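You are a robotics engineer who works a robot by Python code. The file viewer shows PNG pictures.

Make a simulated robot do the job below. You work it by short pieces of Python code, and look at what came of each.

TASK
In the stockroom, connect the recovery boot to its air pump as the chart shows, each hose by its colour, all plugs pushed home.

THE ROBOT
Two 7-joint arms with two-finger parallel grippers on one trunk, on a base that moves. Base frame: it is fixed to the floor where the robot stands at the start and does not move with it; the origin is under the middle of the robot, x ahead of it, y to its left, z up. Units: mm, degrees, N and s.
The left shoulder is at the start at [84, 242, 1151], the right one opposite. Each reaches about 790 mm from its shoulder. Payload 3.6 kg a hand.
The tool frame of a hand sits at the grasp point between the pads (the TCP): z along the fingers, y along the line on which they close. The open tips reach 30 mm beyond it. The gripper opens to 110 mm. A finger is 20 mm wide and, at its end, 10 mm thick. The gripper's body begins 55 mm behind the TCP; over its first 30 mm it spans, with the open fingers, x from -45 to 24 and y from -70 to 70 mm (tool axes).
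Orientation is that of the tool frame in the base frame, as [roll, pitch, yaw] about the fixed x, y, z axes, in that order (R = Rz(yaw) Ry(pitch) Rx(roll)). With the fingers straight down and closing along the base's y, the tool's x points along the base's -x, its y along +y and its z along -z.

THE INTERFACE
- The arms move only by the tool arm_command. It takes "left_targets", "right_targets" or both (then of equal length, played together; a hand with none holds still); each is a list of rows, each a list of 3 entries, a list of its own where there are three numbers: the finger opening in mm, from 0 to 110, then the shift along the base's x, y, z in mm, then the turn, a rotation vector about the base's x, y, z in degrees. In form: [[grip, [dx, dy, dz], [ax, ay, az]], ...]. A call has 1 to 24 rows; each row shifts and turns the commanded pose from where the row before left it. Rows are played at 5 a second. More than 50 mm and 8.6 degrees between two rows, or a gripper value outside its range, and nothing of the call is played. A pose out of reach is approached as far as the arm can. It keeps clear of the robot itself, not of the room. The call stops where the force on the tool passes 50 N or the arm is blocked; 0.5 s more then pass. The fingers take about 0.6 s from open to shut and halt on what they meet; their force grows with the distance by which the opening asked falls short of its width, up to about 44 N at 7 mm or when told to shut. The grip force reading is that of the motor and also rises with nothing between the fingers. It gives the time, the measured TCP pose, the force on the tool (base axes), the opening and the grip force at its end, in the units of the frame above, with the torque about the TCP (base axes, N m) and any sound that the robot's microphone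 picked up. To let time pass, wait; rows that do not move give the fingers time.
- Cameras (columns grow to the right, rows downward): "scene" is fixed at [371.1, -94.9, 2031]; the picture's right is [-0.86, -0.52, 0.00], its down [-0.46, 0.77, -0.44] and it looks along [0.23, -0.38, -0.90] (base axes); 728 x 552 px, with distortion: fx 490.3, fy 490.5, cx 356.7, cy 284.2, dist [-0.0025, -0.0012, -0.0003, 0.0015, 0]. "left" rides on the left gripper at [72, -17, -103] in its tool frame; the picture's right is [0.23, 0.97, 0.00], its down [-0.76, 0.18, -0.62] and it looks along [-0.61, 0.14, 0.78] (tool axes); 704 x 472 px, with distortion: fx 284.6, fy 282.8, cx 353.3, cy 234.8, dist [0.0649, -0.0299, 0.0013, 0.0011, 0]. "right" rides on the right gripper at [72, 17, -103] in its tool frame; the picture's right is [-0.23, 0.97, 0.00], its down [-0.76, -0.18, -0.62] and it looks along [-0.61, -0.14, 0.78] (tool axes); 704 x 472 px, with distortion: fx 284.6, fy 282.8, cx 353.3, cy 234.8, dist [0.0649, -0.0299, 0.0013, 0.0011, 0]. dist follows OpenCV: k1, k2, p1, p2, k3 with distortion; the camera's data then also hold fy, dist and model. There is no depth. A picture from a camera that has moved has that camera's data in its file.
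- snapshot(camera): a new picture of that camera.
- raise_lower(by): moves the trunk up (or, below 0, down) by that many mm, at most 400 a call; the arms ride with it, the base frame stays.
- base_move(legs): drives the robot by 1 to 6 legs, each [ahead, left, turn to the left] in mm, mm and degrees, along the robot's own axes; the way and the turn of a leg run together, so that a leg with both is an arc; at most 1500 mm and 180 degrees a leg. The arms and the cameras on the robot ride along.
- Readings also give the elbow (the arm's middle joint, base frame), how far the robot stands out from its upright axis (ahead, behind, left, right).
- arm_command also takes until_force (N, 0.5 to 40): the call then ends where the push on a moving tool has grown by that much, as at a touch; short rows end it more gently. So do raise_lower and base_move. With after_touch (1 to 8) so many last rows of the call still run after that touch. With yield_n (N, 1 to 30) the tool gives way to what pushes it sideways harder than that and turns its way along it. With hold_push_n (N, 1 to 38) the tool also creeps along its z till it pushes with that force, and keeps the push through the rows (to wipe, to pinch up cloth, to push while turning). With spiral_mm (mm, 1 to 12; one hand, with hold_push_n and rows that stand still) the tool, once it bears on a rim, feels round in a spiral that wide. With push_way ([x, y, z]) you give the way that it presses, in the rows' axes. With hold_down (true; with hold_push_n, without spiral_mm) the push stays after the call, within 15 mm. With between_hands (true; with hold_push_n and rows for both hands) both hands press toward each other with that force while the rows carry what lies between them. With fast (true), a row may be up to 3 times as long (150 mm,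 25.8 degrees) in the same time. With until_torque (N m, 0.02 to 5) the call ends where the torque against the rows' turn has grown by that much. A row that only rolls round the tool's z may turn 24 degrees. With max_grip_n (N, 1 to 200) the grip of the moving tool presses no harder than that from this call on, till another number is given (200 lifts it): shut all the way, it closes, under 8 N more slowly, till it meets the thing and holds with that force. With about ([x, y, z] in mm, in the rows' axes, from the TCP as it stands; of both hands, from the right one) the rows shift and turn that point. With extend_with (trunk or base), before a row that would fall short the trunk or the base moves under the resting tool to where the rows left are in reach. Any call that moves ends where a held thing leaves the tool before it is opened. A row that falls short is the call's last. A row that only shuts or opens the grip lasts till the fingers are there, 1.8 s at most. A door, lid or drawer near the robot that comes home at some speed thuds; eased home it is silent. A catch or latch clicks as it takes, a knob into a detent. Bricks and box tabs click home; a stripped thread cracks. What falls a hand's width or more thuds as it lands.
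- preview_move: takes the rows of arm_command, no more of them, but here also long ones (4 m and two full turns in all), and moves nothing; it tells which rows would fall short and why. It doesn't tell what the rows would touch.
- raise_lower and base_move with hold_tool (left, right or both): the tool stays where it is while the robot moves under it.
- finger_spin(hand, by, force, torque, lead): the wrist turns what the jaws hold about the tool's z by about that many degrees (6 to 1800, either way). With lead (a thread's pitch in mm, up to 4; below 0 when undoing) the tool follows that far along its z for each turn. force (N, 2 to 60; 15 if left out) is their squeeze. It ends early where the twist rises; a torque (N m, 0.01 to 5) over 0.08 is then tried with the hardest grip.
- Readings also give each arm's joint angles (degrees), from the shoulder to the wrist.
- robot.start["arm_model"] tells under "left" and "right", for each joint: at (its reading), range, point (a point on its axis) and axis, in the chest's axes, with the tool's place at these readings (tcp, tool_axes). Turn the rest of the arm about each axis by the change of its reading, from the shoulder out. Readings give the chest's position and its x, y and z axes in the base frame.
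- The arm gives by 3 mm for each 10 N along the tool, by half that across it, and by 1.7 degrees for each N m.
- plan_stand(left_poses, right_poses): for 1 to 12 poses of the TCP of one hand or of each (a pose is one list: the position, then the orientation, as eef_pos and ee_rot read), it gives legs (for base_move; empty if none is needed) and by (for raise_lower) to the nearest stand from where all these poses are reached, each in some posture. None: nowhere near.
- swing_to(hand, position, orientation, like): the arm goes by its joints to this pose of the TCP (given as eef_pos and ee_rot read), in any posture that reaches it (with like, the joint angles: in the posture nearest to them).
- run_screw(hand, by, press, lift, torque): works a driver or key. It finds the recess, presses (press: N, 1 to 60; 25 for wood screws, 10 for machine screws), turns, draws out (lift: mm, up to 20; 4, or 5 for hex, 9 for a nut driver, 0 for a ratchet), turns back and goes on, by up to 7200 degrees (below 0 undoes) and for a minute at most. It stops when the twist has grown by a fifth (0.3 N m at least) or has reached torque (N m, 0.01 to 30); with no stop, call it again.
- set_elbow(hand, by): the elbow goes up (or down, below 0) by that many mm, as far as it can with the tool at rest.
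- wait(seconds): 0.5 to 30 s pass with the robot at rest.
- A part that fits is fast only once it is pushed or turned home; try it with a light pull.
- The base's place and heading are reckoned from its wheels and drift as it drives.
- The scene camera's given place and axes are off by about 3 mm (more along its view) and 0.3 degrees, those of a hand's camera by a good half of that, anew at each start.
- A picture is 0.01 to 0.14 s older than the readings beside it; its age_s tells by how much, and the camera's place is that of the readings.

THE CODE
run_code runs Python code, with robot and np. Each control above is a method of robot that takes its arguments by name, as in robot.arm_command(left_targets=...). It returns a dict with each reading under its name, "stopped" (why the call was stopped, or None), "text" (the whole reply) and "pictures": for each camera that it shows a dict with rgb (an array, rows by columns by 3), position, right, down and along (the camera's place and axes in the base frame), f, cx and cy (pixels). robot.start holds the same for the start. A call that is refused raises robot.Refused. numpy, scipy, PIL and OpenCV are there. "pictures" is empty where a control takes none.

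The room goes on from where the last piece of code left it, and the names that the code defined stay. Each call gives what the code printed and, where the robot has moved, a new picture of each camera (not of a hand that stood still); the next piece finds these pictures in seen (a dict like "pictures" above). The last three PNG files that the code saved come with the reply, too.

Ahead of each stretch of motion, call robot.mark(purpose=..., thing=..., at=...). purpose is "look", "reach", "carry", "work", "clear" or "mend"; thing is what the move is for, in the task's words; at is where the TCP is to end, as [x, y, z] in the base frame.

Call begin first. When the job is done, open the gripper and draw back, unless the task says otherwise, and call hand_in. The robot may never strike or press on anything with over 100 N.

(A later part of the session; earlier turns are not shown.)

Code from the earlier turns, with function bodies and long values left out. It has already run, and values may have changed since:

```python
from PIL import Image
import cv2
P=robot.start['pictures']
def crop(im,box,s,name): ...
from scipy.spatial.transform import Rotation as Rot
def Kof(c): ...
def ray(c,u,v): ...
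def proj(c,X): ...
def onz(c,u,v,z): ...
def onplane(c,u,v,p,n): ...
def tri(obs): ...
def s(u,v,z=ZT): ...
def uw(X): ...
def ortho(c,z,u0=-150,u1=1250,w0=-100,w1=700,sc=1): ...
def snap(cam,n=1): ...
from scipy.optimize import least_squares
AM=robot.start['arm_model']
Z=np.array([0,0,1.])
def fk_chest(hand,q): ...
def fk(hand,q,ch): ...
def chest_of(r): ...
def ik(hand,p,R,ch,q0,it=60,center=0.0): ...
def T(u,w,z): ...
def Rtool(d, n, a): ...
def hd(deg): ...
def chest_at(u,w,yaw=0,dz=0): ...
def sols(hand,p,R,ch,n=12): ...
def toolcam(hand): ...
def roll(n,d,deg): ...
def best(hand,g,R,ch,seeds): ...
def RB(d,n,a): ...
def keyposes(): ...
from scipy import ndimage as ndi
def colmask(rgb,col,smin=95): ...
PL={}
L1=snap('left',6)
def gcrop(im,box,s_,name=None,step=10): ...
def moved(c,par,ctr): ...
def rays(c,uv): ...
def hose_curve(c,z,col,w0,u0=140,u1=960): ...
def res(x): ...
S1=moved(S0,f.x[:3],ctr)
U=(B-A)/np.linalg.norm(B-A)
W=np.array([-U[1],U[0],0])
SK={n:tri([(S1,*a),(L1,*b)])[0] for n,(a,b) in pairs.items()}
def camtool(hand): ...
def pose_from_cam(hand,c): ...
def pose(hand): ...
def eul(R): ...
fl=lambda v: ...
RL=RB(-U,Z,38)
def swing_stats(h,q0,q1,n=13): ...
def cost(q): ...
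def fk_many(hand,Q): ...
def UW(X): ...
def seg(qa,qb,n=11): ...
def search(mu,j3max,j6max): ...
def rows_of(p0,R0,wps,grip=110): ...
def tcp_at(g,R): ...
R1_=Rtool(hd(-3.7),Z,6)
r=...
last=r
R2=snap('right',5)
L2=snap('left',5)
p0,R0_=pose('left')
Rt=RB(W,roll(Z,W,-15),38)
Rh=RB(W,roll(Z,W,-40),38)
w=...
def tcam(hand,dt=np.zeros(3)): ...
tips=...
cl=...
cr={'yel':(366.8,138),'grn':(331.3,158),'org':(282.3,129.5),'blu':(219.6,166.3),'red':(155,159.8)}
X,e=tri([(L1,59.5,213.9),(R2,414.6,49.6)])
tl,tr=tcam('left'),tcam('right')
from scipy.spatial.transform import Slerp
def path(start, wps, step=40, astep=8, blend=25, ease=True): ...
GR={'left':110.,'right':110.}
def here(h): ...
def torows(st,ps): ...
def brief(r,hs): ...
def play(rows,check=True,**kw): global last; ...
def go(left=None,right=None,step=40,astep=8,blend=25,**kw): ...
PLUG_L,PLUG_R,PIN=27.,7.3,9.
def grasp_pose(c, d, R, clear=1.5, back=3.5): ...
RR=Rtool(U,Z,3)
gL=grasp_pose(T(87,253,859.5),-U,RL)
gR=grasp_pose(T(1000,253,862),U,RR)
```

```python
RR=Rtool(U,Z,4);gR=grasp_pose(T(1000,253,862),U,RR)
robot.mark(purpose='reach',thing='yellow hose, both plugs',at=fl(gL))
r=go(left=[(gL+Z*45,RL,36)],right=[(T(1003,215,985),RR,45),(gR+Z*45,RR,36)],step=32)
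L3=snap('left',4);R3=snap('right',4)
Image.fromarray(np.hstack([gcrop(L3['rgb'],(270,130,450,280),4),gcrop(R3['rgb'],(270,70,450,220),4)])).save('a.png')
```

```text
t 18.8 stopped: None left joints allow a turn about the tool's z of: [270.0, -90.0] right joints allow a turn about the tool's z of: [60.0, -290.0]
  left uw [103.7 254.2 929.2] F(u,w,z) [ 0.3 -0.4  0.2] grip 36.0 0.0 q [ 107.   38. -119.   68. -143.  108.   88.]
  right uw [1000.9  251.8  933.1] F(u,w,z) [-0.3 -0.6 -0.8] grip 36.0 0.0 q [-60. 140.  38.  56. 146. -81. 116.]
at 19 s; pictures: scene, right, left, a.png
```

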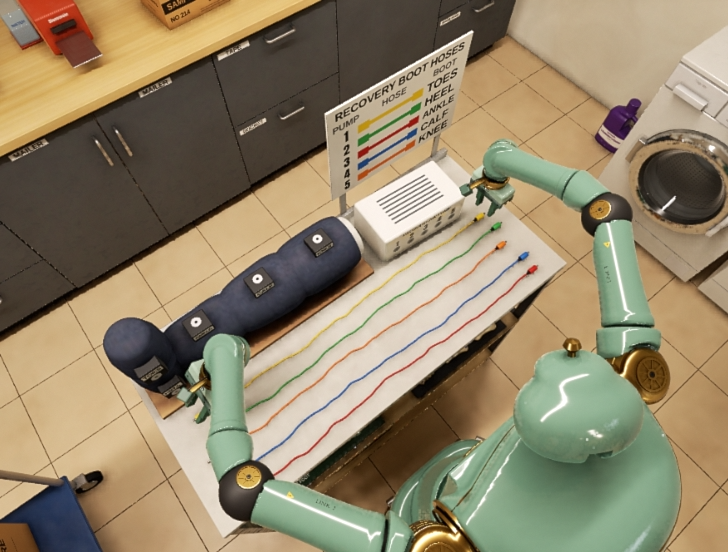

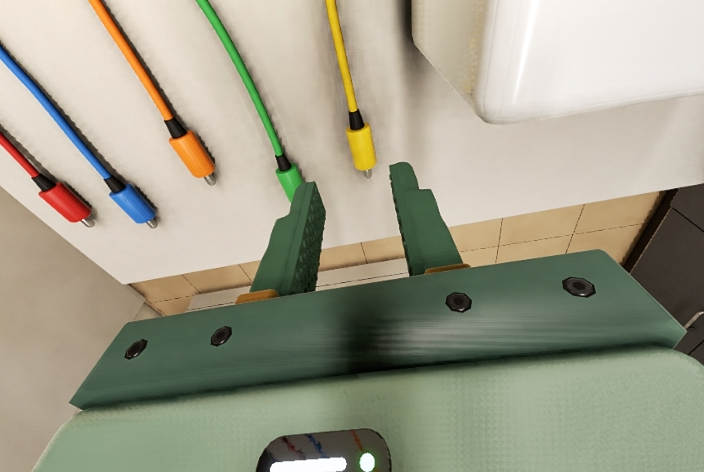

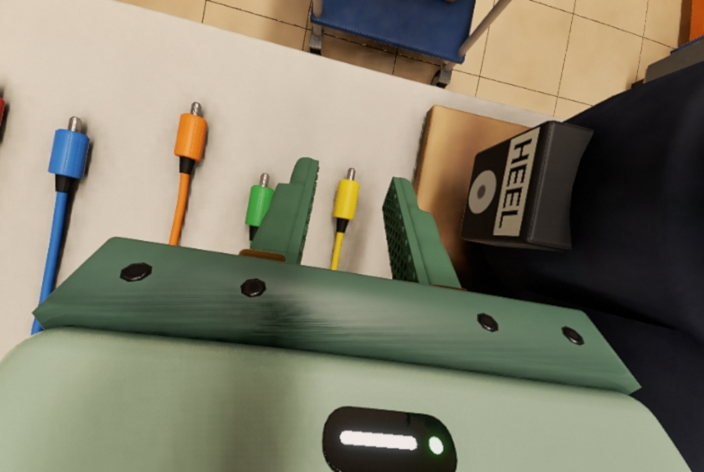

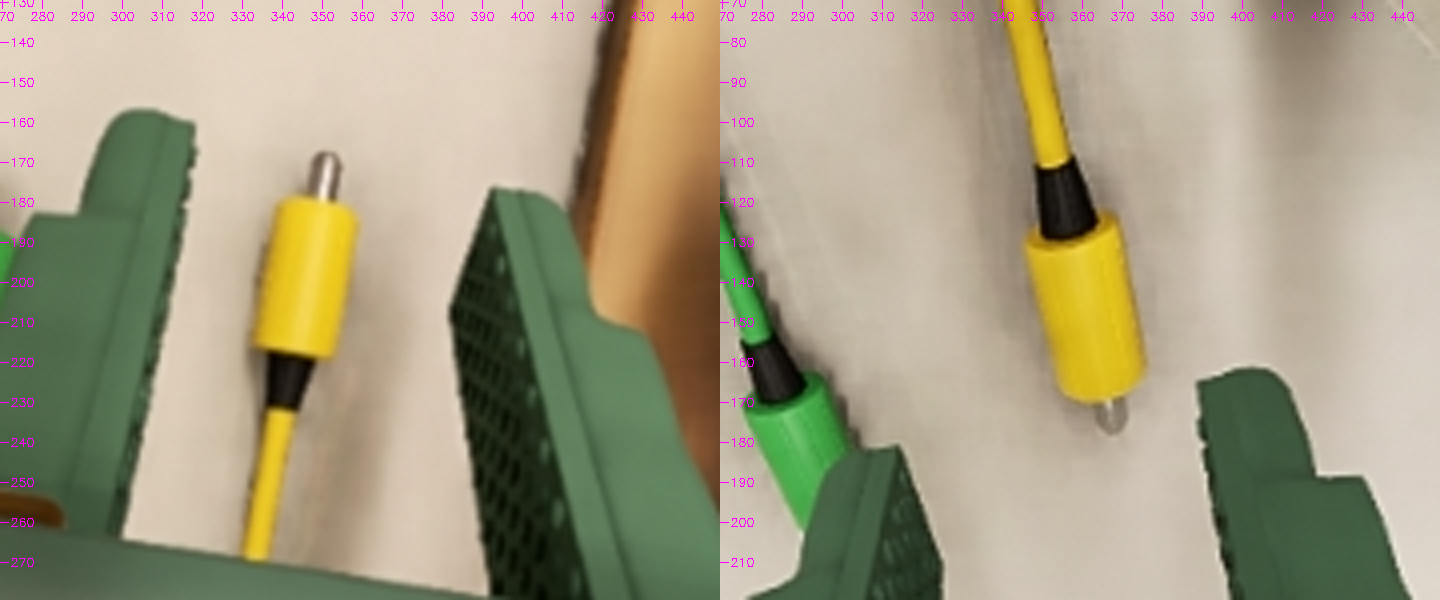

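```python
def cyl_pts(c,d,L,r,n=40):
    d=d/np.linalg.norm(d);a=np.cross(d,[.3,.5,.81]);a/=np.linalg.norm(a);b=np.cross(d,a);t=np.linspace(0,2*np.pi,n,endpoint=False)
    ring=r*(np.cos(t)[:,None]*a+np.sin(t)[:,None]*b);return np.r_[c+d*L/2+ring,c-d*L/2+ring]
def sdist(hull,pts):
    e=np.roll(hull,-1,0)-hull;n=np.stack([e[:,1],-e[:,0]],1);n/=np.linalg.norm(n,axis=1)[:,None]+1e-12
    if ((hull.mean(0)-hull)*n).sum(1).mean()>0: n=-n
    return (pts@n.T-(hull*n).sum(1)).max(1)
def hull_of(uv): return uv[cv2.convexHull(uv.astype(np.float32),returnPoints=False)[:,0]]
def plug_contour(cam,col,c,d,sc=4):
    uv=proj(cam,cyl_pts(c,d,PLUG_L+14,PLUG_R+7));x0,y0=np.maximum(0,uv.min(0).astype(int));x1,y1=uv.max(0).astype(int)+1
    im=cv2.resize(cam['rgb'][y0:y1,x0:x1],None,fx=sc,fy=sc,interpolation=cv2.INTER_CUBIC).astype(float);R_,G_,B_=im[...,0],im[...,1],im[...,2]
    k={'yel':np.minimum(R_,G_)-B_,'grn':G_-R_,'org':R_-B_,'blu':B_-R_,'red':R_-G_}[col]
    m0=colmask(im.clip(0,255).astype(np.uint8),col,130 if col!='grn' else 100)
    wpx=np.linalg.norm(np.diff(proj(cam,[c,c+np.array(cam['right'])*PLUG_R]),axis=0))*sc
    ke=cv2.getStructuringElement(cv2.MORPH_ELLIPSE,(int(wpx*1.05)|1,)*2)
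    core=cv2.morphologyEx(m0.astype(np.uint8),cv2.MORPH_OPEN,ke)>0
    if core.sum()==0: return None
    fg=np.percentile(k[core],35);bg={'yel':15,'grn':-8,'org':25,'blu':-18,'red':10}[col]
    m=(k>(fg+bg)/2)&ndi.binary_dilation(core,iterations=max(3,int(wpx*.3)))
    lab,n=ndi.label(m);m=lab==np.argmax(np.bincount(lab[core],minlength=n+1)[1:])+1
    cn=max(cv2.findContours(m.astype(np.uint8),cv2.RETR_EXTERNAL,cv2.CHAIN_APPROX_NONE)[0],key=len)[:,0].astype(float)
    cn=cn[sdist(hull_of(cn),cn)>-2.5]
    return (cn[::2]+.5)/sc-.5+[x0,y0]
def fit_plug(cams,col,c,d,z=None,size=False):
    cs=[plug_contour(cam,col,c,d) for cam in cams];sd=np.cross(Z,d)
    def mk(x): return c+x[:3],d+sd*x[3]/50,PLUG_L+x[4],PLUG_R+x[5]
    def rs(x):
        o=[sdist(hull_of(proj(cam,cyl_pts(*mk(x)))),cn) for cam,cn in zip(cams,cs) if cn is not None]
        return np.r_[np.concatenate(o),x[4:6]*(.05 if size else 100),0 if z is None else (c[2]+x[2]-z)*100]
    f_=least_squares(rs,np.zeros(6),loss='soft_l1',f_scale=.4,diff_step=None,x_scale=1.);cc,dd,L,r_=mk(f_.x);dd=dd/np.linalg.norm(dd)
    print(col,'centre',uw(cc),'yaw',round(np.degrees(np.arcsin(np.cross(d,dd)[2])),1),'L,r',round(L,1),round(r_,2),'rms',round(float(np.sqrt(np.mean(f_.fun[:-3]**2))),2))
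    return cc,dd
cL,dL=fit_plug([L2,L3],'yel',T(87,253,859.5),-U,size=True)
for col in ('org','blu'): fit_plug([L2,L3],col,PL[col,'L']-5*U,-U,size=True)
cR,dR=fit_plug([R2,R3],'yel',T(1000,253,862),U,size=True)
for col in ('org','blu','red'): fit_plug([R2,R3],col,PL[col,'R'],U,size=True)
print('heel',*[ (uw(X),e) for X,e in [tri([(L1,600.4,322),(L2,515.3,203),(L3,481.5,191.5)])]])
p0,R0_=pose('right');R1_=Rtool(hd(-3.7),Z,4)
w=[(gR,RR),(gR+Z*40-W*30,RR),(T(900,200,960),Rtool(hd(-45),Z,4)),(tcp_at(SK['p1']-60*W,R1_),R1_),(tcp_at(SK['p1']-14*W,R1_),R1_),(T(900,150,1000),Rtool(hd(-45),Z,10)),(tcp_at(PL['red','R'],Rtool(U,Z,12)),Rtool(U,Z,12))]
print(robot.preview_move(right_targets=rows_of(p0,R0_,w))['text'])
print(uw(pose('left')[0]),uw(gL+45*Z),uw(p0),uw(gR+45*Z))
```

```text
yel centre [ 86.3 254.8 858. ] yaw 0.3 L,r 25.2 7.09 rms 0.25
org centre [ 67.1 151.4 857.3] yaw 0.0 L,r 24.8 7.19 rms 0.3
blu centre [ 91.4  83.9 846.9] yaw -0.4 L,r 27.4 4.26 rms 0.43
yel centre [1002.1  260.   856.4] yaw -0.2 L,r 27.0 7.1 rms 0.59
org centre [982.5 153.6 857.4] yaw -0.4 L,r 27.2 7.12 rms 0.74
blu centre [1008.3   89.7  857.9] yaw -0.4 L,r 25.2 6.72 rms 1.27
red centre [995.4  45.7 858.4] yaw -0.1 L,r 26.4 6.95 rms 0.89
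heel (array([ 75.5, 317.2, 914.9]), [0.2, 0.2, 0.3])
right hand would fall short: row 4, 5, 6 (row 4: joint 1, 2 at its end (1 is at the shoulder); short by 30.0 mm and 7.0 degrees; another posture of the arm reaches the last pose; with extend_with the robot looks for a place from which the rows are in reach)
[103.1 253.3 927.8] [103.3 253.  928.5] [1000.7  254.2  932.4] [997.9 253.  931.8]
at 19 s; pictures: scene
```

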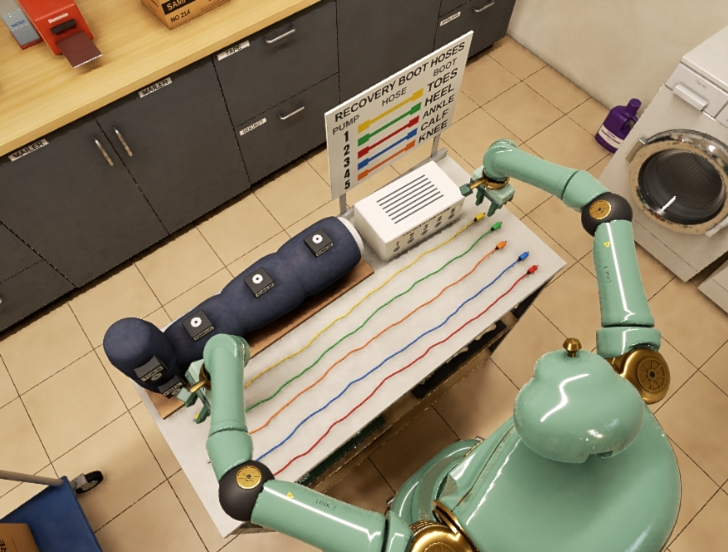

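```python
PLUG_L,PLUG_R=25.5,7.1
ch=chest_of(last);qR=np.array(last['right_joint angles']);qL=np.array(last['left_joint angles'])
print('chest',uw(ch[0]),last['chest axes'])
def ikl(hand,p,R,ch,q0):
    rg=np.array(AM[hand]['range']);mid=rg.mean(1);half=(rg[:,1]-rg[:,0])/2
    def rs(q):
        pp_,RR_,_,_=fk(hand,q,ch);return np.r_[(p-pp_),200*Rot.from_matrix(R@RR_.T).as_rotvec(),1.5*((q-mid)/half)**9]
    f_=least_squares(rs,np.clip(q0,rg[:,0]+1,rg[:,1]-1),bounds=(rg[:,0],rg[:,1]));q=f_.x
    return q,np.linalg.norm(f_.fun[:6]),np.min(np.minimum(q-rg[:,0],rg[:,1]-q))
for du,dw,dz in ((0,0,0),(0,0,-60),(0,0,60),(-40,0,0),(-70,0,0),(0,30,0),(-50,20,0)):
    c2=(ch[0]+du*U+dw*W+dz*Z,ch[1]);s_=''
    for nm,g,R in (('p1',SK['p1']-14*W,Rtool(hd(-3.7),Z,4)),('p1/8',SK['p1']-14*W,Rtool(hd(-3.7),Z,8)),('p2',SK['p1']-14*W+46*U,Rtool(hd(-3.7),Z,25))):
        q,e,m=ikl('right',tcp_at(g,R),R,c2,qR);s_+=f' | {nm} {q.round()} e{e:.0f} m{m:.0f}'
    print(du,dw,dz,s_)
```

```text
chest [ 542.6 -283.3 1155.7] [[0.9144, -0.3638, -0.1776], [0.3697, 0.9291, 0.0], [0.165, -0.0657, 0.9841]]
0 0 0  | p1 [-66. 147.  60.  82. 120. -70.  67.] e46 m0 | p1/8 [-66. 147.  60.  83. 116. -68.  70.] e39 m0 | p2 [-64. 146.  53.  89.  96. -57.  80.] e0 m1
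0 0 -60  | p1 [-66. 147.  70.  79. 124. -84.  71.] e36 m0 | p1/8 [-66. 147.  70.  80. 120. -82.  73.] e28 m0 | p2 [-59. 144.  58.  90. 103. -66.  78.] e0 m3
0 0 60  | p1 [-66. 147.  51.  85. 116. -55.  65.] e65 m0 | p1/8 [-66. 147.  51.  86. 111. -53.  68.] e58 m0 | p2 [-66. 147.  45.  89.  87. -45.  83.] e15 m0
-40 0 0  | p1 [-66. 147.  58.  77. 124. -72.  62.] e30 m0 | p1/8 [-66. 147.  58.  78. 120. -70.  64.] e22 m0 | p2 [-60. 143.  47.  89.  98. -52.  73.] e0 m4
-70 0 0  | p1 [-66. 147.  56.  72. 128. -74.  58.] e19 m0 | p1/8 [-66. 147.  56.  74. 124. -71.  59.] e11 m0 | p2 [-58. 141.  43.  88. 100. -49.  68.] e0 m6
0 30 0  | p1 [-66. 147.  61.  85. 121. -73.  72.] e29 m0 | p1/8 [-66. 147.  61.  87. 116. -71.  75.] e22 m0 | p2 [-60. 143.  50.  98.  92. -58.  87.] e0 m4
-50 20 0  | p1 [-66. 147.  58.  77. 126. -75.  63.] e14 m0 | p1/8 [-66. 147.  58.  79. 121. -73.  66.] e6 m0 | p2 [-57. 140.  43.  94.  95. -51.  76.] e0 m7
at 19 s; pictures: none, as the robot has not moved
```

```python
Rb=Rot.from_rotvec(U*np.radians(30)).as_matrix()@RR
print('z of tool',[round(Rb[:,2]@v,2) for v in (U,W,Z)])
robot.mark(purpose='mend',thing='right shoulder posture, for the yellow pump-end plug',at=fl(T(1005,120,1020)))
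r=go(right=[(T(1003,225,975),RR,36),(T(1005,120,1020),Rb,36)])
ch=chest_of(last);q0=np.array(last['right_joint angles'])
Rc=Rot.from_rotvec(U*np.radians(15)).as_matrix()@RR
for pos in (T(1003,170,1010),T(1003,190,1000)):
  for j1 in (70,90,110):
    q,e,m=ik('right',pos,Rc,ch,[j1,68,-j1+15,95,120,-105,135]);a=seg(q0[None],q[None]);print(q.round(),round(e,4),round(m),np.round([a[0],a[2],a[3]]).ravel(),a[4][0].max(0).round())
```

```text
z of tool [np.float64(0.07), np.float64(0.5), np.float64(-0.86)]
t 20.8 stopped: None right joints allow a turn about the tool's z of: [20.0, -320.0]
  right uw [1003.7  118.8 1019.8] F(u,w,z) [-0.4  0.7 -0.3] grip 36.0 0.0 q [ -5.  86.  24. 119.  99. -89. 146.]
[  78.   72.  -55.   98.  112. -113.  149.] 0.0 23 [86. 28. 18.] [1020.  170. 1021.]
[  93.   74.  -75.   98.  113. -105.  147.] 0.0 25 [86. 27. 21.] [1012.  170. 1021.]
[110.  74. -95.  98. 114. -99. 144.] 0.0 28 [99. 33. 26.] [1006.  170. 1021.]
[  78.   68.  -56.   93.  110. -112.  147.] 0.0 25 [114.  35.  19.] [1026.  190. 1021.]
[  92.   71.  -75.   93.  111. -104.  145.] 0.0 27 [113.  33.  23.] [1016.  190. 1021.]
[108.  71. -95.  93. 112. -96. 142.] 0.0001 30 [127.  40.  29.] [1009.  190. 1021.]
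at 21 s; pictures: scene, right
```

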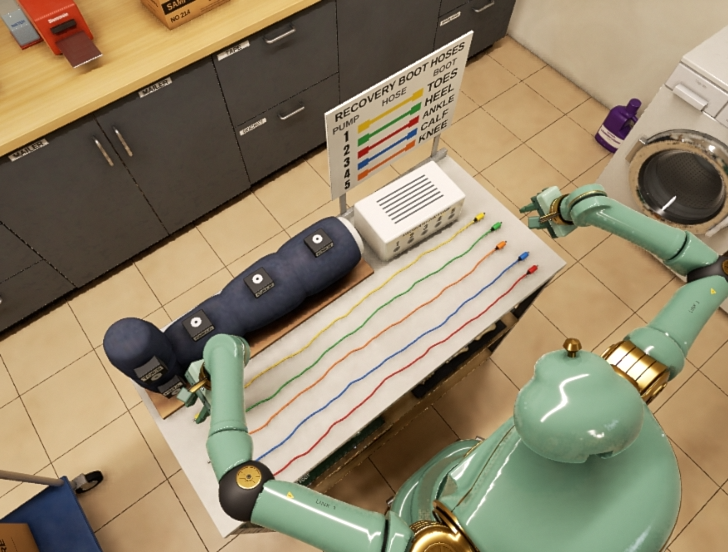

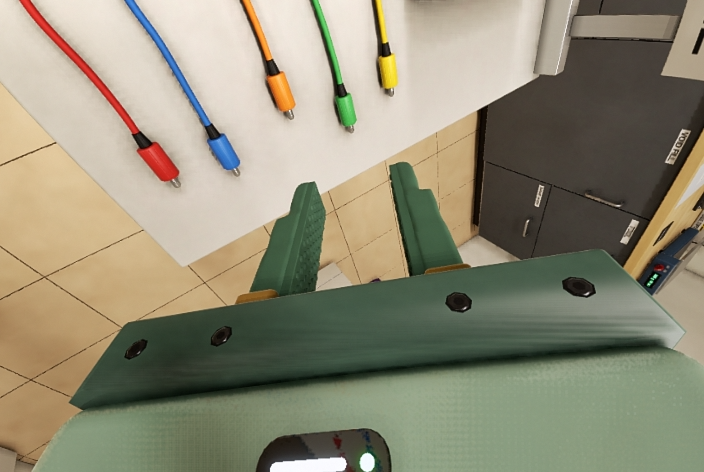

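```python
R4=snap('right',3)
pos=T(1003,190,1000);q,e,m=ik('right',pos,Rc,ch,[90,68,-75,95,120,-105,135])
robot.mark(purpose='reach',thing='yellow hose, pump-end plug',at=fl(gR))
last=r=robot.swing_to(hand='right',position=fl(pos),orientation=eul(Rc),like=fl(q));brief(r,['right'])
R5=snap('right',3)
cR,dR=fit_plug([R2,R3,R4,R5],'yel',T(1001,257,858),U)
for cams in ([R2,R4,R5],[R3,R5],[R3,R4]): fit_plug(cams,'yel',cR,U)
p0,R0_=pose('right')
w=[(gR+Z*40,RR),(gR,RR),(gR+Z*40-W*30,RR),(T(900,200,960),Rtool(hd(-45),Z,4)),(tcp_at(SK['p1']-60*W,R1_),R1_),(tcp_at(SK['p1']-4*W,R1_),R1_),(T(900,150,960),Rtool(hd(-45),Z,10)),(tcp_at(PL['red','R'],Rtool(U,Z,12)),Rtool(U,Z,12))]
print(robot.preview_move(right_targets=rows_of(p0,R0_,w))['text'])
```

```text
t 23.9 stopped: None
  right uw [1002.2  190.8  999.7] F(u,w,z) [ 0.3 -0.2  0.4] grip 36.0 0.0 q [  91.   71.  -72.   93.  111. -105.  145.]
yel centre [1002.2  259.9  856.3] yaw 0.2 L,r 25.5 7.1 rms 0.54
yel centre [1001.5  259.4  857.2] yaw 0.2 L,r 25.5 7.1 rms 0.32
yel centre [1003.1  260.   855.6] yaw 0.0 L,r 25.5 7.1 rms 0.48
yel centre [1002.7  260.   856.4] yaw 0.0 L,r 25.5 7.1 rms 0.51
every row is in reach
at 24 s; pictures: scene, right
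```

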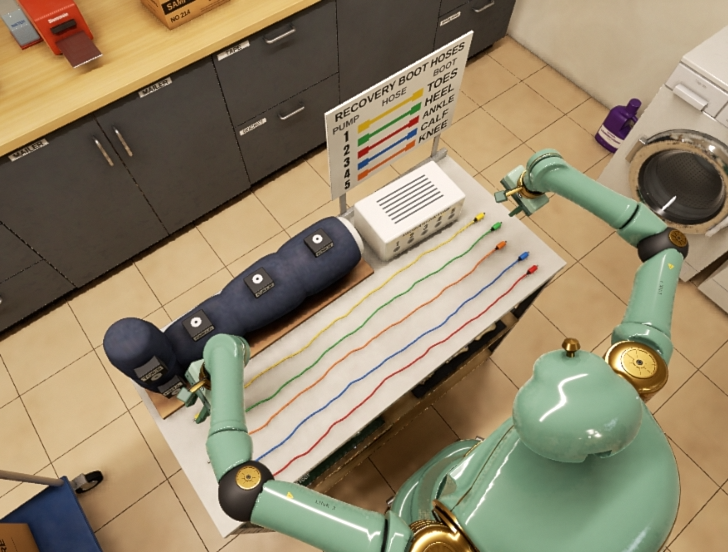

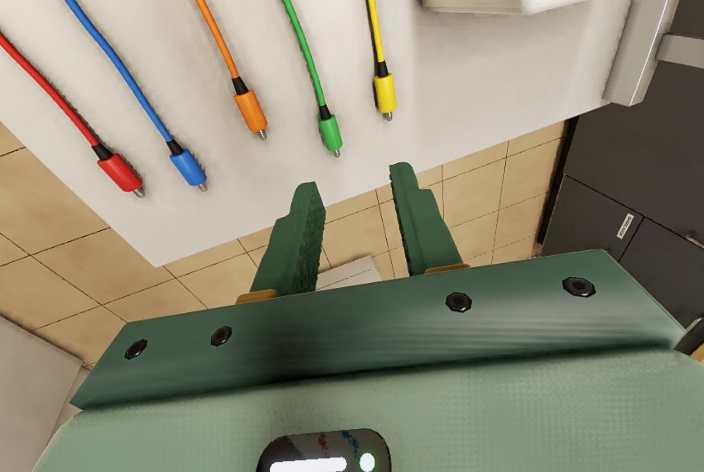

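```python
tips2={'left':tips['left']+[((318,160.3),(10,-18,30)),((393,176.3),(10,18,30)),((381.8,208),(-10,18,30))],'right':tips['right']+[((314,180.7),(10,-18,30)),((325,211.5),(-10,-18,30)),((389,164.7),(10,18,30))]}
def rs(x):
    o=[]
    for i,h in enumerate(tips2):
        X=np.array([b for a,b in tips2[h]],float);X[:,0]*=x[6]/10;X[:,1]+=np.sign(X[:,1])*x[7];X[:,2]=x[8]
        o.append((proj(tcam(h,x[3*i:3*i+3]),X)-np.array([a for a,b in tips2[h]])).ravel())
    return np.r_[np.concatenate(o),x[:6]*.3]
f_=least_squares(rs,[0,0,0,0,0,0,10,0,30]);print(f_.x,f_.fun)
for nm,(a,b) in dict(p5=((414.6,49.6),None)).items(): pass
print('pump corner top',uw(tri([(R2,466,89),(R3,484,120)])[0]))
```

```text
[-2.   1.3 -0.7 -0.3 -1.2  0.7  9.5  1.1 27.9] [ 0.1 -0.1 -0.1 -0.2 -0.5  0.4  0.2  0.9  0.  -0.1  0.   0.1  0.3 -0.9
 -0.3 -0.1  0.1 -0.8  0.2 -0.  -0.2  1.6  0.1 -0.  -0.1 -0.6  0.1 -0.2
 -0.6  0.4 -0.2 -0.1 -0.4  0.2]
pump corner top [957.  298.6 955.3]
at 24 s; pictures: none, as the robot has not moved
```

```python
DT={'left':np.array([-1.7,1.3,-.5]),'right':np.array([-.3,-1.2,.5])}
def fixcam(c,h):
    c=dict(c)
    if 'tcp' not in c:
        c['tcp'],c['R']=pose_from_cam(h,c);c['position']=np.array(c['position'])+c['R']@DT[h]
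    return c
def look(h,n=4): return fixcam(snap(h,n),h)
L1,L2,L3=[fixcam(c,'left') for c in (L1,L2,L3)];R2,R3,R4,R5=[fixcam(c,'right') for c in (R2,R3,R4,R5)]
cL,dL=fit_plug([L2,L3],'yel',cL,-U,z=857.1);cR,dR=fit_plug([R2,R3,R4,R5],'yel',cR,U,z=857.1)
gL=grasp_pose(cL,-U,RL);gR=grasp_pose(cR,U,RR,back=3.5)
robot.mark(purpose='reach',thing='yellow hose, both plugs',at=fl(gL))
r=go(left=[(gL+Z*3,RL,32)],right=[(gR+Z*55,RR,34),(gR+Z*2,RR,32)],step=25)
L4=look('left');R6=look('right')
print(uw(L4['tcp']),uw(gL),uw(R6['tcp']),uw(gR))
fit_plug([L4],'yel',cL,-U,z=857.1);fit_plug([R6],'yel',cR,U,z=857.1)
fit_plug([L2,L3,L4],'yel',cL,-U);fit_plug([R2,R3,R5,R6],'yel',cR,U)
Image.fromarray(np.hstack([gcrop(L4['rgb'],(270,130,450,280),4),gcrop(R6['rgb'],(270,110,450,260),4)])).save('a.png')
```

```text
yel centre [ 87.9 256.1 857.1] yaw 0.3 L,r 25.5 7.1 rms 0.28
yel centre [1002.   258.5  856.9] yaw 0.6 L,r 25.5 7.1 rms 0.63
t 25.9 stopped: None left joints allow a turn about the tool's z of: [270.0, -90.0] right joints allow a turn about the tool's z of: [40.0, -300.0]
  left uw [105.  256.5 886. ] F(u,w,z) [0.5 0.4 0.3] grip 32.0 0.1 q [ 102.   37. -117.   64. -144.  104.   91.]
  right uw [998.4 259.5 883.5] F(u,w,z) [ 0.   0.4 -0.9] grip 32.6 0.0 q [  85.   45.  -75.   51.  108. -106.  129.]
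[104.2 257.7 885.3] [105.  256.1 881.3] [998.7 259.6 883.2] [999.2 258.5 881.9]
yel centre [ 86.8 257.7 857.1] yaw 0.2 L,r 25.5 7.13 rms 0.39
yel centre [1002.2  257.3  857.1] yaw -0.2 L,r 25.5 7.1 rms 0.89
yel centre [ 86.7 257.6 854.3] yaw -0.2 L,r 25.5 7.11 rms 1.08
yel centre [1001.8  257.8  857.8] yaw -0.0 L,r 25.5 7.03 rms 1.14
at 26 s; pictures: scene, right, left, a.png
```

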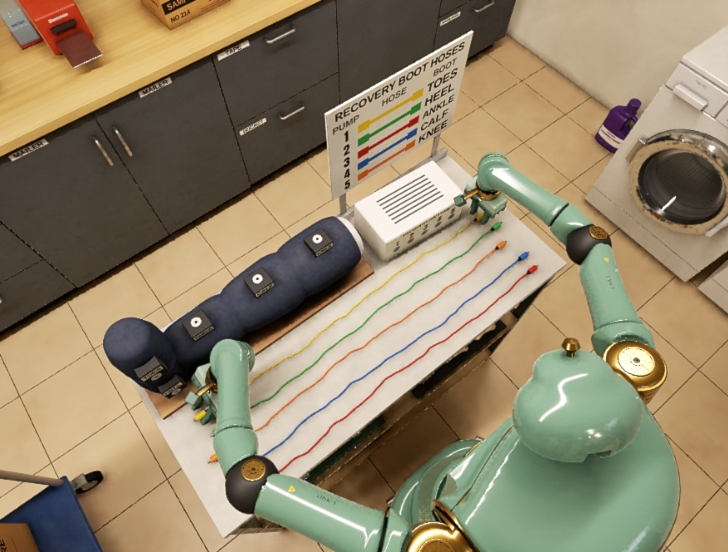

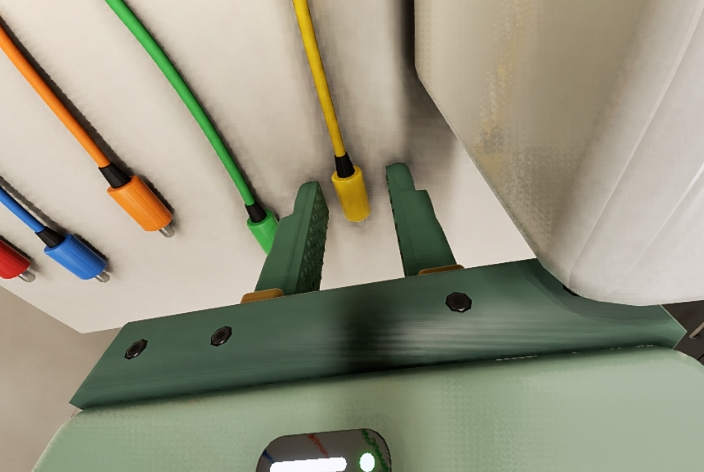

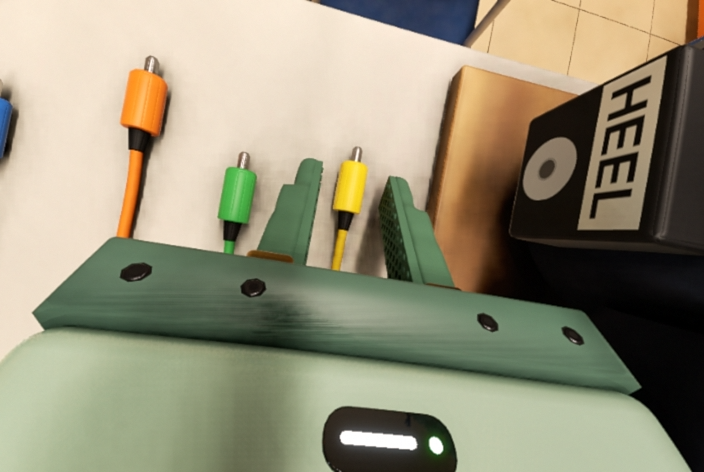

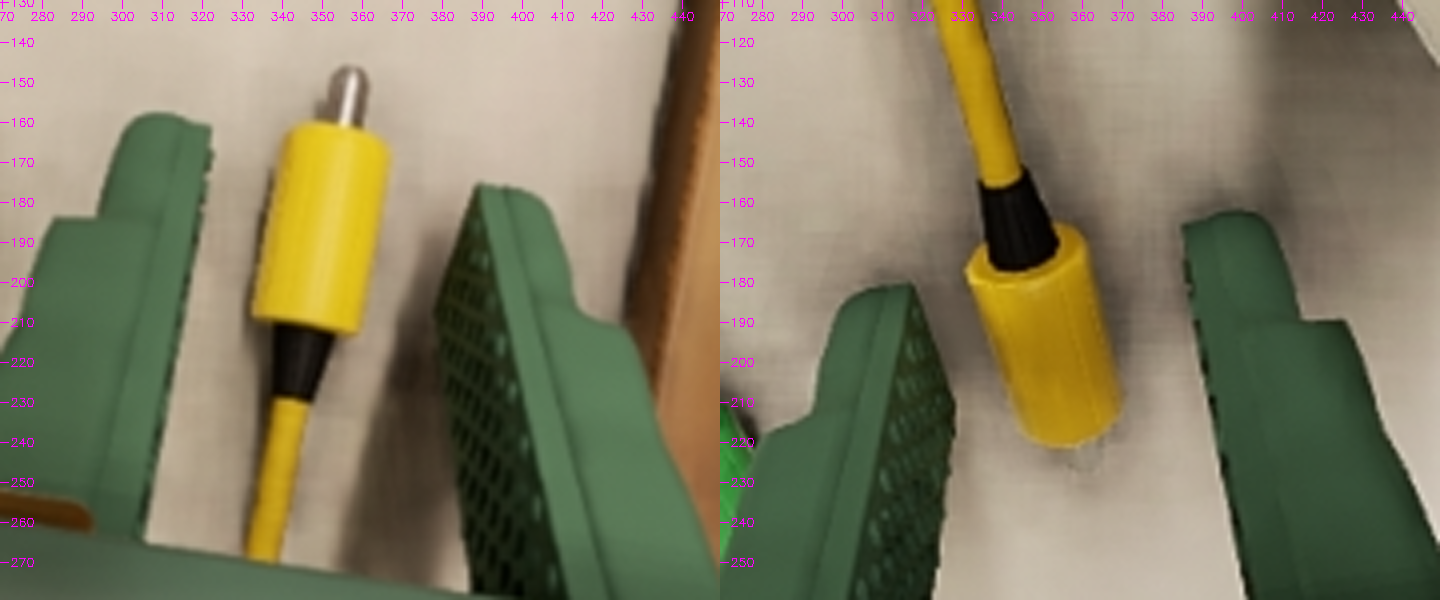

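```python
r=play({'left':[[32,[0,0,-1.2],[0,0,0]]]*7},until_force=2.5)
p,R_=pose('left');print(uw(p),'lowest corner z',min((p+R_@np.array([x,0,30.]))[2] for x in (-10,10)))
```

```text
t 27.7 stopped: stopped in row 6 (left hand): the force on the tool changed by as much as was asked; the commanded pose now lies on the row's line, as far along as the tool got left joints allow a turn about the tool's z of: [270.0, -90.0] stopped in row 6 (left hand): the force on the tool changed by as much as was asked; the commanded pose now lies on the row's line, as far along as the tool got
  left uw [105.7 255.7 880.5] F(u,w,z) [0.1 0.1 0.6] grip 32.0 0.1 q [ 101.   36. -117.   64. -144.  103.   91.]
[104.9 256.1 879.2] lowest corner z 849.4785526399929
at 28 s; pictures: scene, left
```

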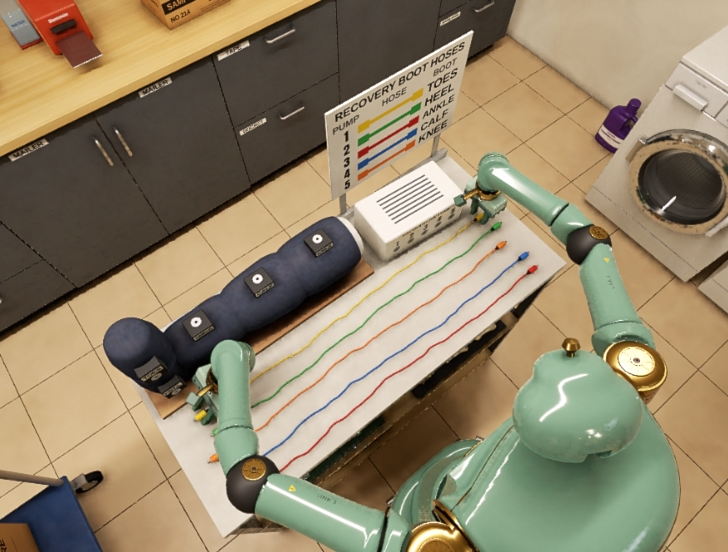

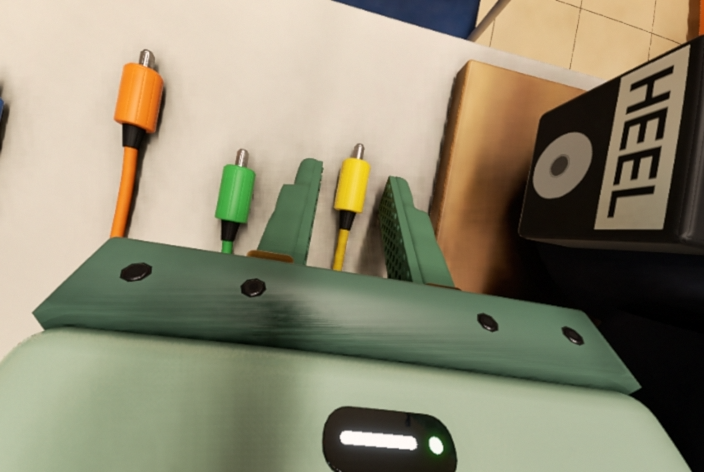

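```python
L5=look('left')
robot.mark(purpose='reach',thing='yellow hose, both plugs',at=fl(gL))
r=play({'left':[[24,[0,0,1.0],[0,0,0]],[0,[0,0,0],[0,0,0]]],'right':[[24,fl(-1.5*Z-1.0*W+.5*U),[0,0,0]],[0,[0,0,0],[0,0,0]]]})
L6=look('left');R7=look('right')
def ccrop(c,box,s_=5): return gcrop(c['rgb'],box,s_)
Image.fromarray(np.hstack([ccrop(L6,(290,130,420,260)),ccrop(R7,(290,130,420,260))])).save('a.png')
```

```text
t 28.3 stopped: None left joints allow a turn about the tool's z of: [270.0, -90.0] right joints allow a turn about the tool's z of: [40.0, -300.0]
  left uw [105.9 256.2 880.9] F(u,w,z) [ 0.6 -0.3  0.3] grip 12.9 43.6 q [ 101.   36. -117.   64. -144.  104.   91.]
  right uw [999.  258.7 883. ] F(u,w,z) [-0.1 -0.7  0.4] grip 13.4 43.4 q [  85.   45.  -75.   52.  108. -106.  129.]
at 28 s; pictures: scene, right, left, a.png
```

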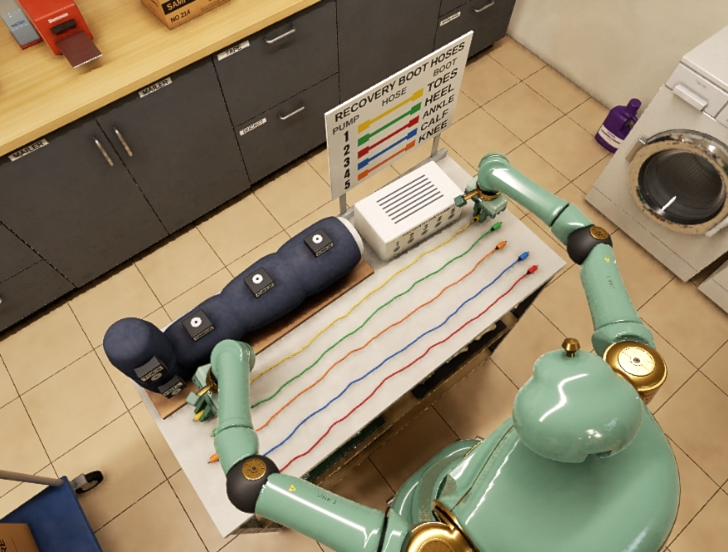

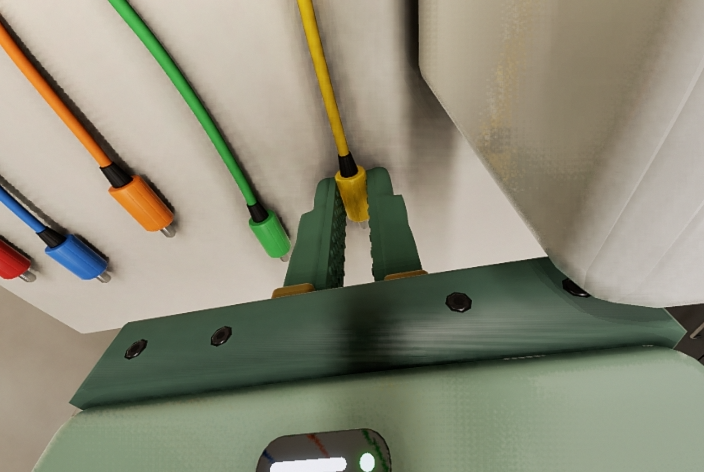

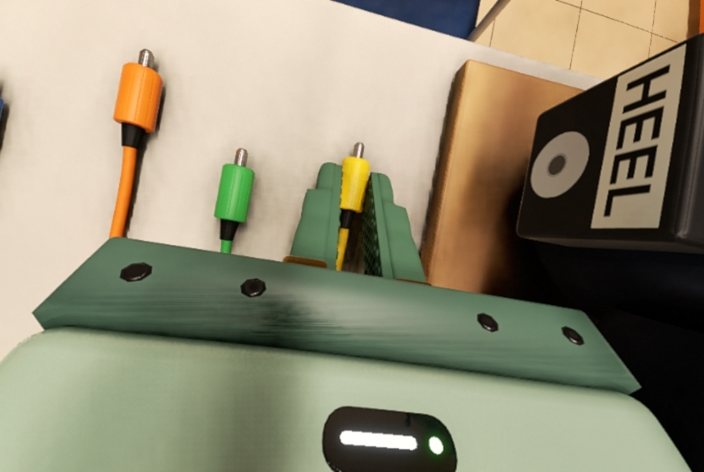

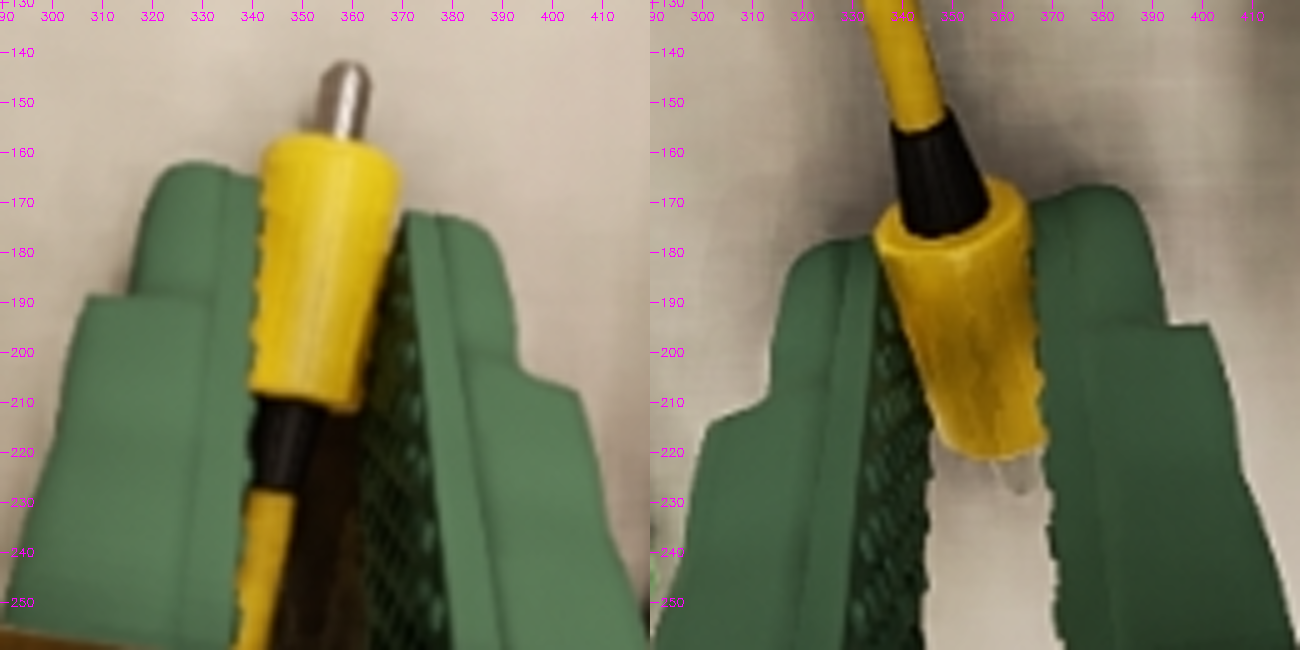

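```python
def meanpose(h,c=None,r=None):
    r=r or last;c=c or look(h,1)
    Rr=Rot.from_euler('xyz',r[h+'_ee_rot'],degrees=True).as_matrix()
    return (c['tcp']+np.array(r[h+'_eef_pos']))/2,Rot.from_matrix([Rr,c['R']]).mean().as_matrix()
def here(h): p,R=meanpose(h);return (p,R,GR[h])
HOLD={}
tipL=onz(L6,359.3,141.8,857.1);print('tip from centre',(tipL-cL)@-U)
HOLD['left']=(L6['R'].T@(tipL-L6['tcp']),L6['R'].T@-U)
tipR=onz(R7,362.8,222.3,857.1)+2.9*U;print((tipR-cR)@U)
HOLD['right']=(R7['R'].T@(tipR-R7['tcp']),R7['R'].T@U)
print(HOLD)
def ins_pose(h,S,d,Rn,off,side=np.zeros(3)):
    # TCP pose that puts the held pin's tip 'off' before socket S along d; Rn: nominal tool orientation
    tp,dt=HOLD[h];a=Rn@dt;ax=np.cross(a,d);R=Rot.from_rotvec(ax/max(np.linalg.norm(ax),1e-9)*np.arcsin(np.linalg.norm(ax))).as_matrix()@Rn
    return S-d*off+side-R@tp,R
SK['heel']=tri([(L1,600.4,322),(L2,515.3,203),(L3,481.5,191.5),(L6,559,165.3)])[0]
SK['toes']=onplane(L1,661,399.3,SK['heel'],W);print(uw(SK['heel']),uw(SK['toes']))
DP=hd(-3.7)
SK['p5']=onplane(R2,414.6,49.6,T(957,295,0),DP);SK['p1']=SK['p5']-186.9*np.cross(DP,Z);print(uw(SK['p5']),uw(SK['p1']))
Rt=RB(W,roll(Z,W,-15),38);R1_=Rtool(DP,Z,4)
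pl,Rl=ins_pose('left',SK['toes'],W,Rt,50);pr,Rr=ins_pose('right',T(840,300,955),DP,R1_,85)
hl,hr=here('left'),here('right');GR.update(left=0.,right=0.)
robot.mark(purpose='carry',thing='yellow hose to TOES and pump socket 1',at=fl(pl))
r=go(left=[(hl[0]+Z*40-W*25,hl[1],0),(pl,Rl,0)],right=[(hr[0]+Z*45-W*25,hr[1],0),(pr,Rr,0)],step=28,astep=7)
L7=look('left');R8=look('right')
```

```text
tip from centre 23.285703887511062
24.081903008349343
{'left': (array([17.8, -0.3, 42.9]), array([0.8, 0. , 0.6])), 'right': (array([-24.9,  -0.6,  28.3]), array([-1. ,  0. ,  0.1]))}
[ 78.  316.5 917.7] [  76.8  316.5 1042.6]
[916.8 297.6 888.8] [730.3 309.7 888.8]
t 32.7 stopped: None left joints allow a turn about the tool's z of: [170.0, -170.0] right joints allow a turn about the tool's z of: [90.0, -280.0]
  left uw [  71.1  227.  1065.2] F(u,w,z) [-0.9 -0.1  0.5] grip 13.0 44.5 q [ 120.   78. -102.   91.  -99.   66.   -2.]
  right uw [831.9 187.9 982.2] F(u,w,z) [-0.5 -0.5 -0.2] grip 13.4 44.4 q [  88.   50.  -70.   97.  123. -123.   90.]
at 33 s; pictures: scene, right, left
```

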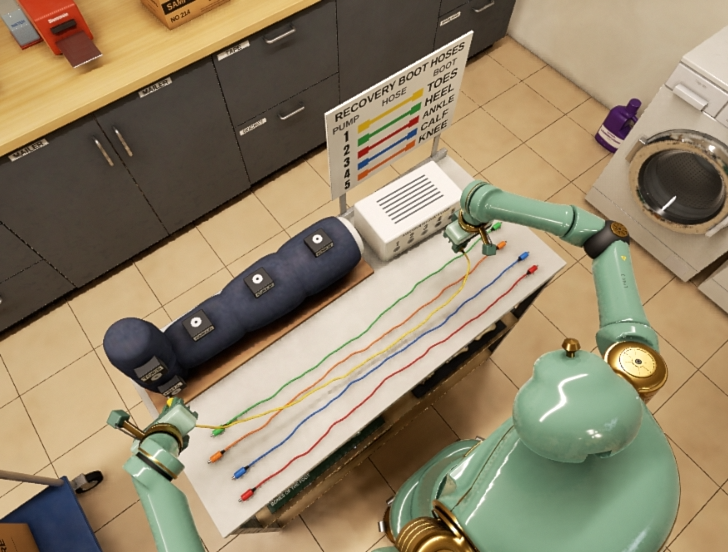

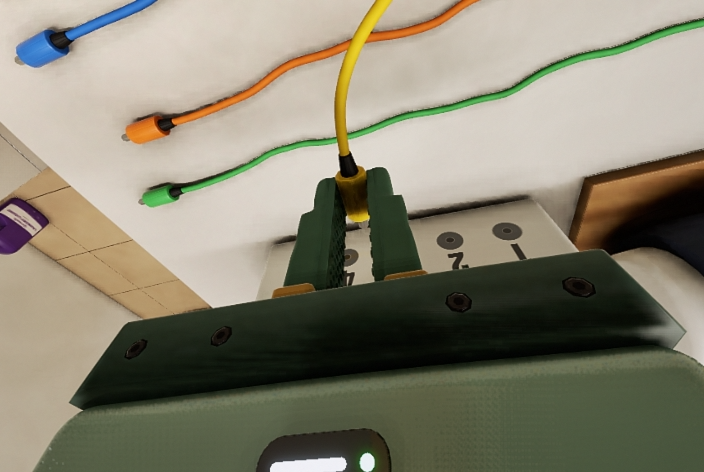

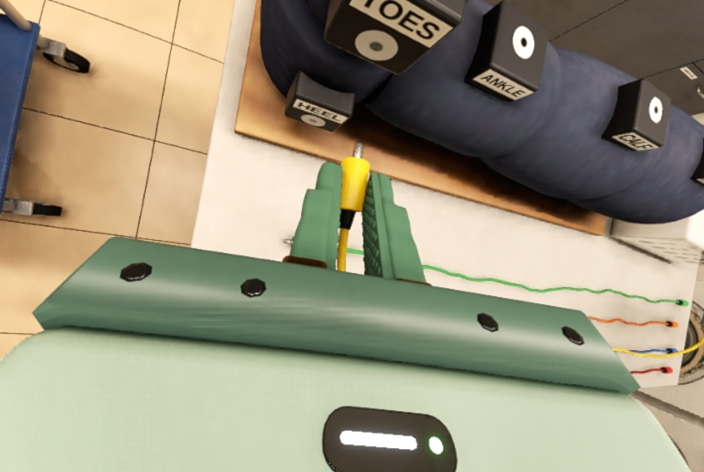

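```python
def basis(d):
    a=np.cross(d,Z) if abs(d[2])<.9 else U.copy();a/=np.linalg.norm(a);return a,np.cross(a,d)
def rectify(cam,S,d,half=22,sc=10):
    a,b=basis(d);g=(np.arange(2*half*sc)-half*sc+.5)/sc;aa,bb=np.meshgrid(g,-g)
    X=S+aa[...,None]*a+bb[...,None]*b;uv=proj(cam,X.reshape(-1,3)).reshape(*aa.shape,2).astype(np.float32)
    return cv2.remap(cam['rgb'],uv[...,0],uv[...,1],cv2.INTER_CUBIC)
def ring(cam,S,d,r0=12.,sign=1,show=None,half=22,search=5):
    # centre of the socket's ring on the plane through S; sign=1: ring brighter than its ground
    sc=10;im=rectify(cam,S,d,half,sc);g=ndi.gaussian_filter(im.astype(float).mean(2),2);a,b=basis(d)
    th=np.linspace(0,2*np.pi,72,endpoint=False);cs=np.stack([np.cos(th),np.sin(th)],1)
    samp=lambda p:ndi.map_coordinates(g,[half*sc-.5-p[...,1]*sc,half*sc-.5+p[...,0]*sc],order=1,mode='nearest')
    gr=np.arange(-search,search+.1,.5);C=np.stack(np.meshgrid(gr,gr),-1).reshape(-1,1,2)
    scr=np.clip(sign*(samp(C+cs*(r0-1.5))-samp(C+cs*(r0+1.5))),-30,30).mean(1);c=C[np.argmax(scr),0];r_=r0
    for it in range(2):
        rr=np.arange(r_-2.5,r_+2.5,.1);pr_=samp(c+cs[:,None]*rr[None,:,None]);dg=-sign*np.gradient(pr_,axis=1)
        k=dg.argmax(1);st=dg.max(1);ok=(st>.35*np.median(st))&(k>0)&(k<len(rr)-1);E=(c+cs*rr[k][:,None])[ok]
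        f_=least_squares(lambda x:np.linalg.norm(E-x[:2],axis=1)-x[2],np.r_[c,r_],loss='cauchy',f_scale=.2);c,r_=f_.x[:2],f_.x[2]
    if show is not None:
        im=im.copy();cc=(int(half*sc+c[0]*sc),int(half*sc-c[1]*sc));cv2.circle(im,cc,int(r_*sc),(255,0,255),1);cv2.drawMarker(im,cc,(255,0,255),0,14);show.append(im)
    return S+c[0]*a+c[1]*b,r_
sh=[]
for nm,cam,S,d,sg in (('toes L7',L7,onplane(L7,376,46,SK['toes'],W),W,1),('heel L6',L6,SK['heel'],W,1),('heel L3',L3,SK['heel'],W,1),('heel L7',L7,SK['heel'],W,1),('p1',R8,onplane(R8,507,231,SK['p1'],DP),DP,-1),('p2',R8,onplane(R8,450,241,SK['p1'],DP),DP,-1)):
    X,r_=ring(cam,S,d,12,sg,sh);print(nm,uw(X),round(r_,2),proj(cam,X))
Image.fromarray(np.vstack([np.hstack(sh[:3]),np.hstack(sh[3:])])).save('a.png')
print('toes',*[(uw(X),e) for X,e in [tri([(L1,661,399.3),(L7,376,46)])]])
print('p1',*[(uw(X),e) for X,e in [tri([(L1,210.4,244.3),(R8,507,231)])]])
print('ankle',*[(uw(X),e) for X,e in [tri([(S1,196,322),(L7,523.5,41.5)])]])
print('calf',*[(uw(X),e) for X,e in [tri([(S1,257.5,279),(L7,656,110)])]])
Image.fromarray(np.hstack([ccrop(L7,(290,130,420,260)),ccrop(R8,(290,130,420,260))])).save('b.png')
```

```text
toes L7 [  75.5  316.5 1043.8] 11.11 [[375.4  46.3]]
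heel L6 [ 77.8 316.5 917. ] 10.97 [[556.2 165.1]]
heel L3 [ 78.  316.5 917.8] 11.04 [[481.  191.7]]
heel L7 [ 75.7 316.5 918.9] 11.28 [[312.7 120.7]]
p1 [728.3 309.8 891.1] 11.3 [[506.4 230.6]]
p2 [776.2 306.7 891.2] 11.33 [[449.3 240. ]]
toes (array([  76.1,  317.3, 1042.5]), [0.4, 0.4])
p1 (array([729.7, 305.7, 895.6]), [0.0, 0.0])
ankle (array([ 204.9,  386.3, 1016. ]), [3.6, 3.6])
calf (array([ 370.3,  385.3, 1029.8]), [3.3, 3.3])
at 33 s; pictures: a.png, b.png
```

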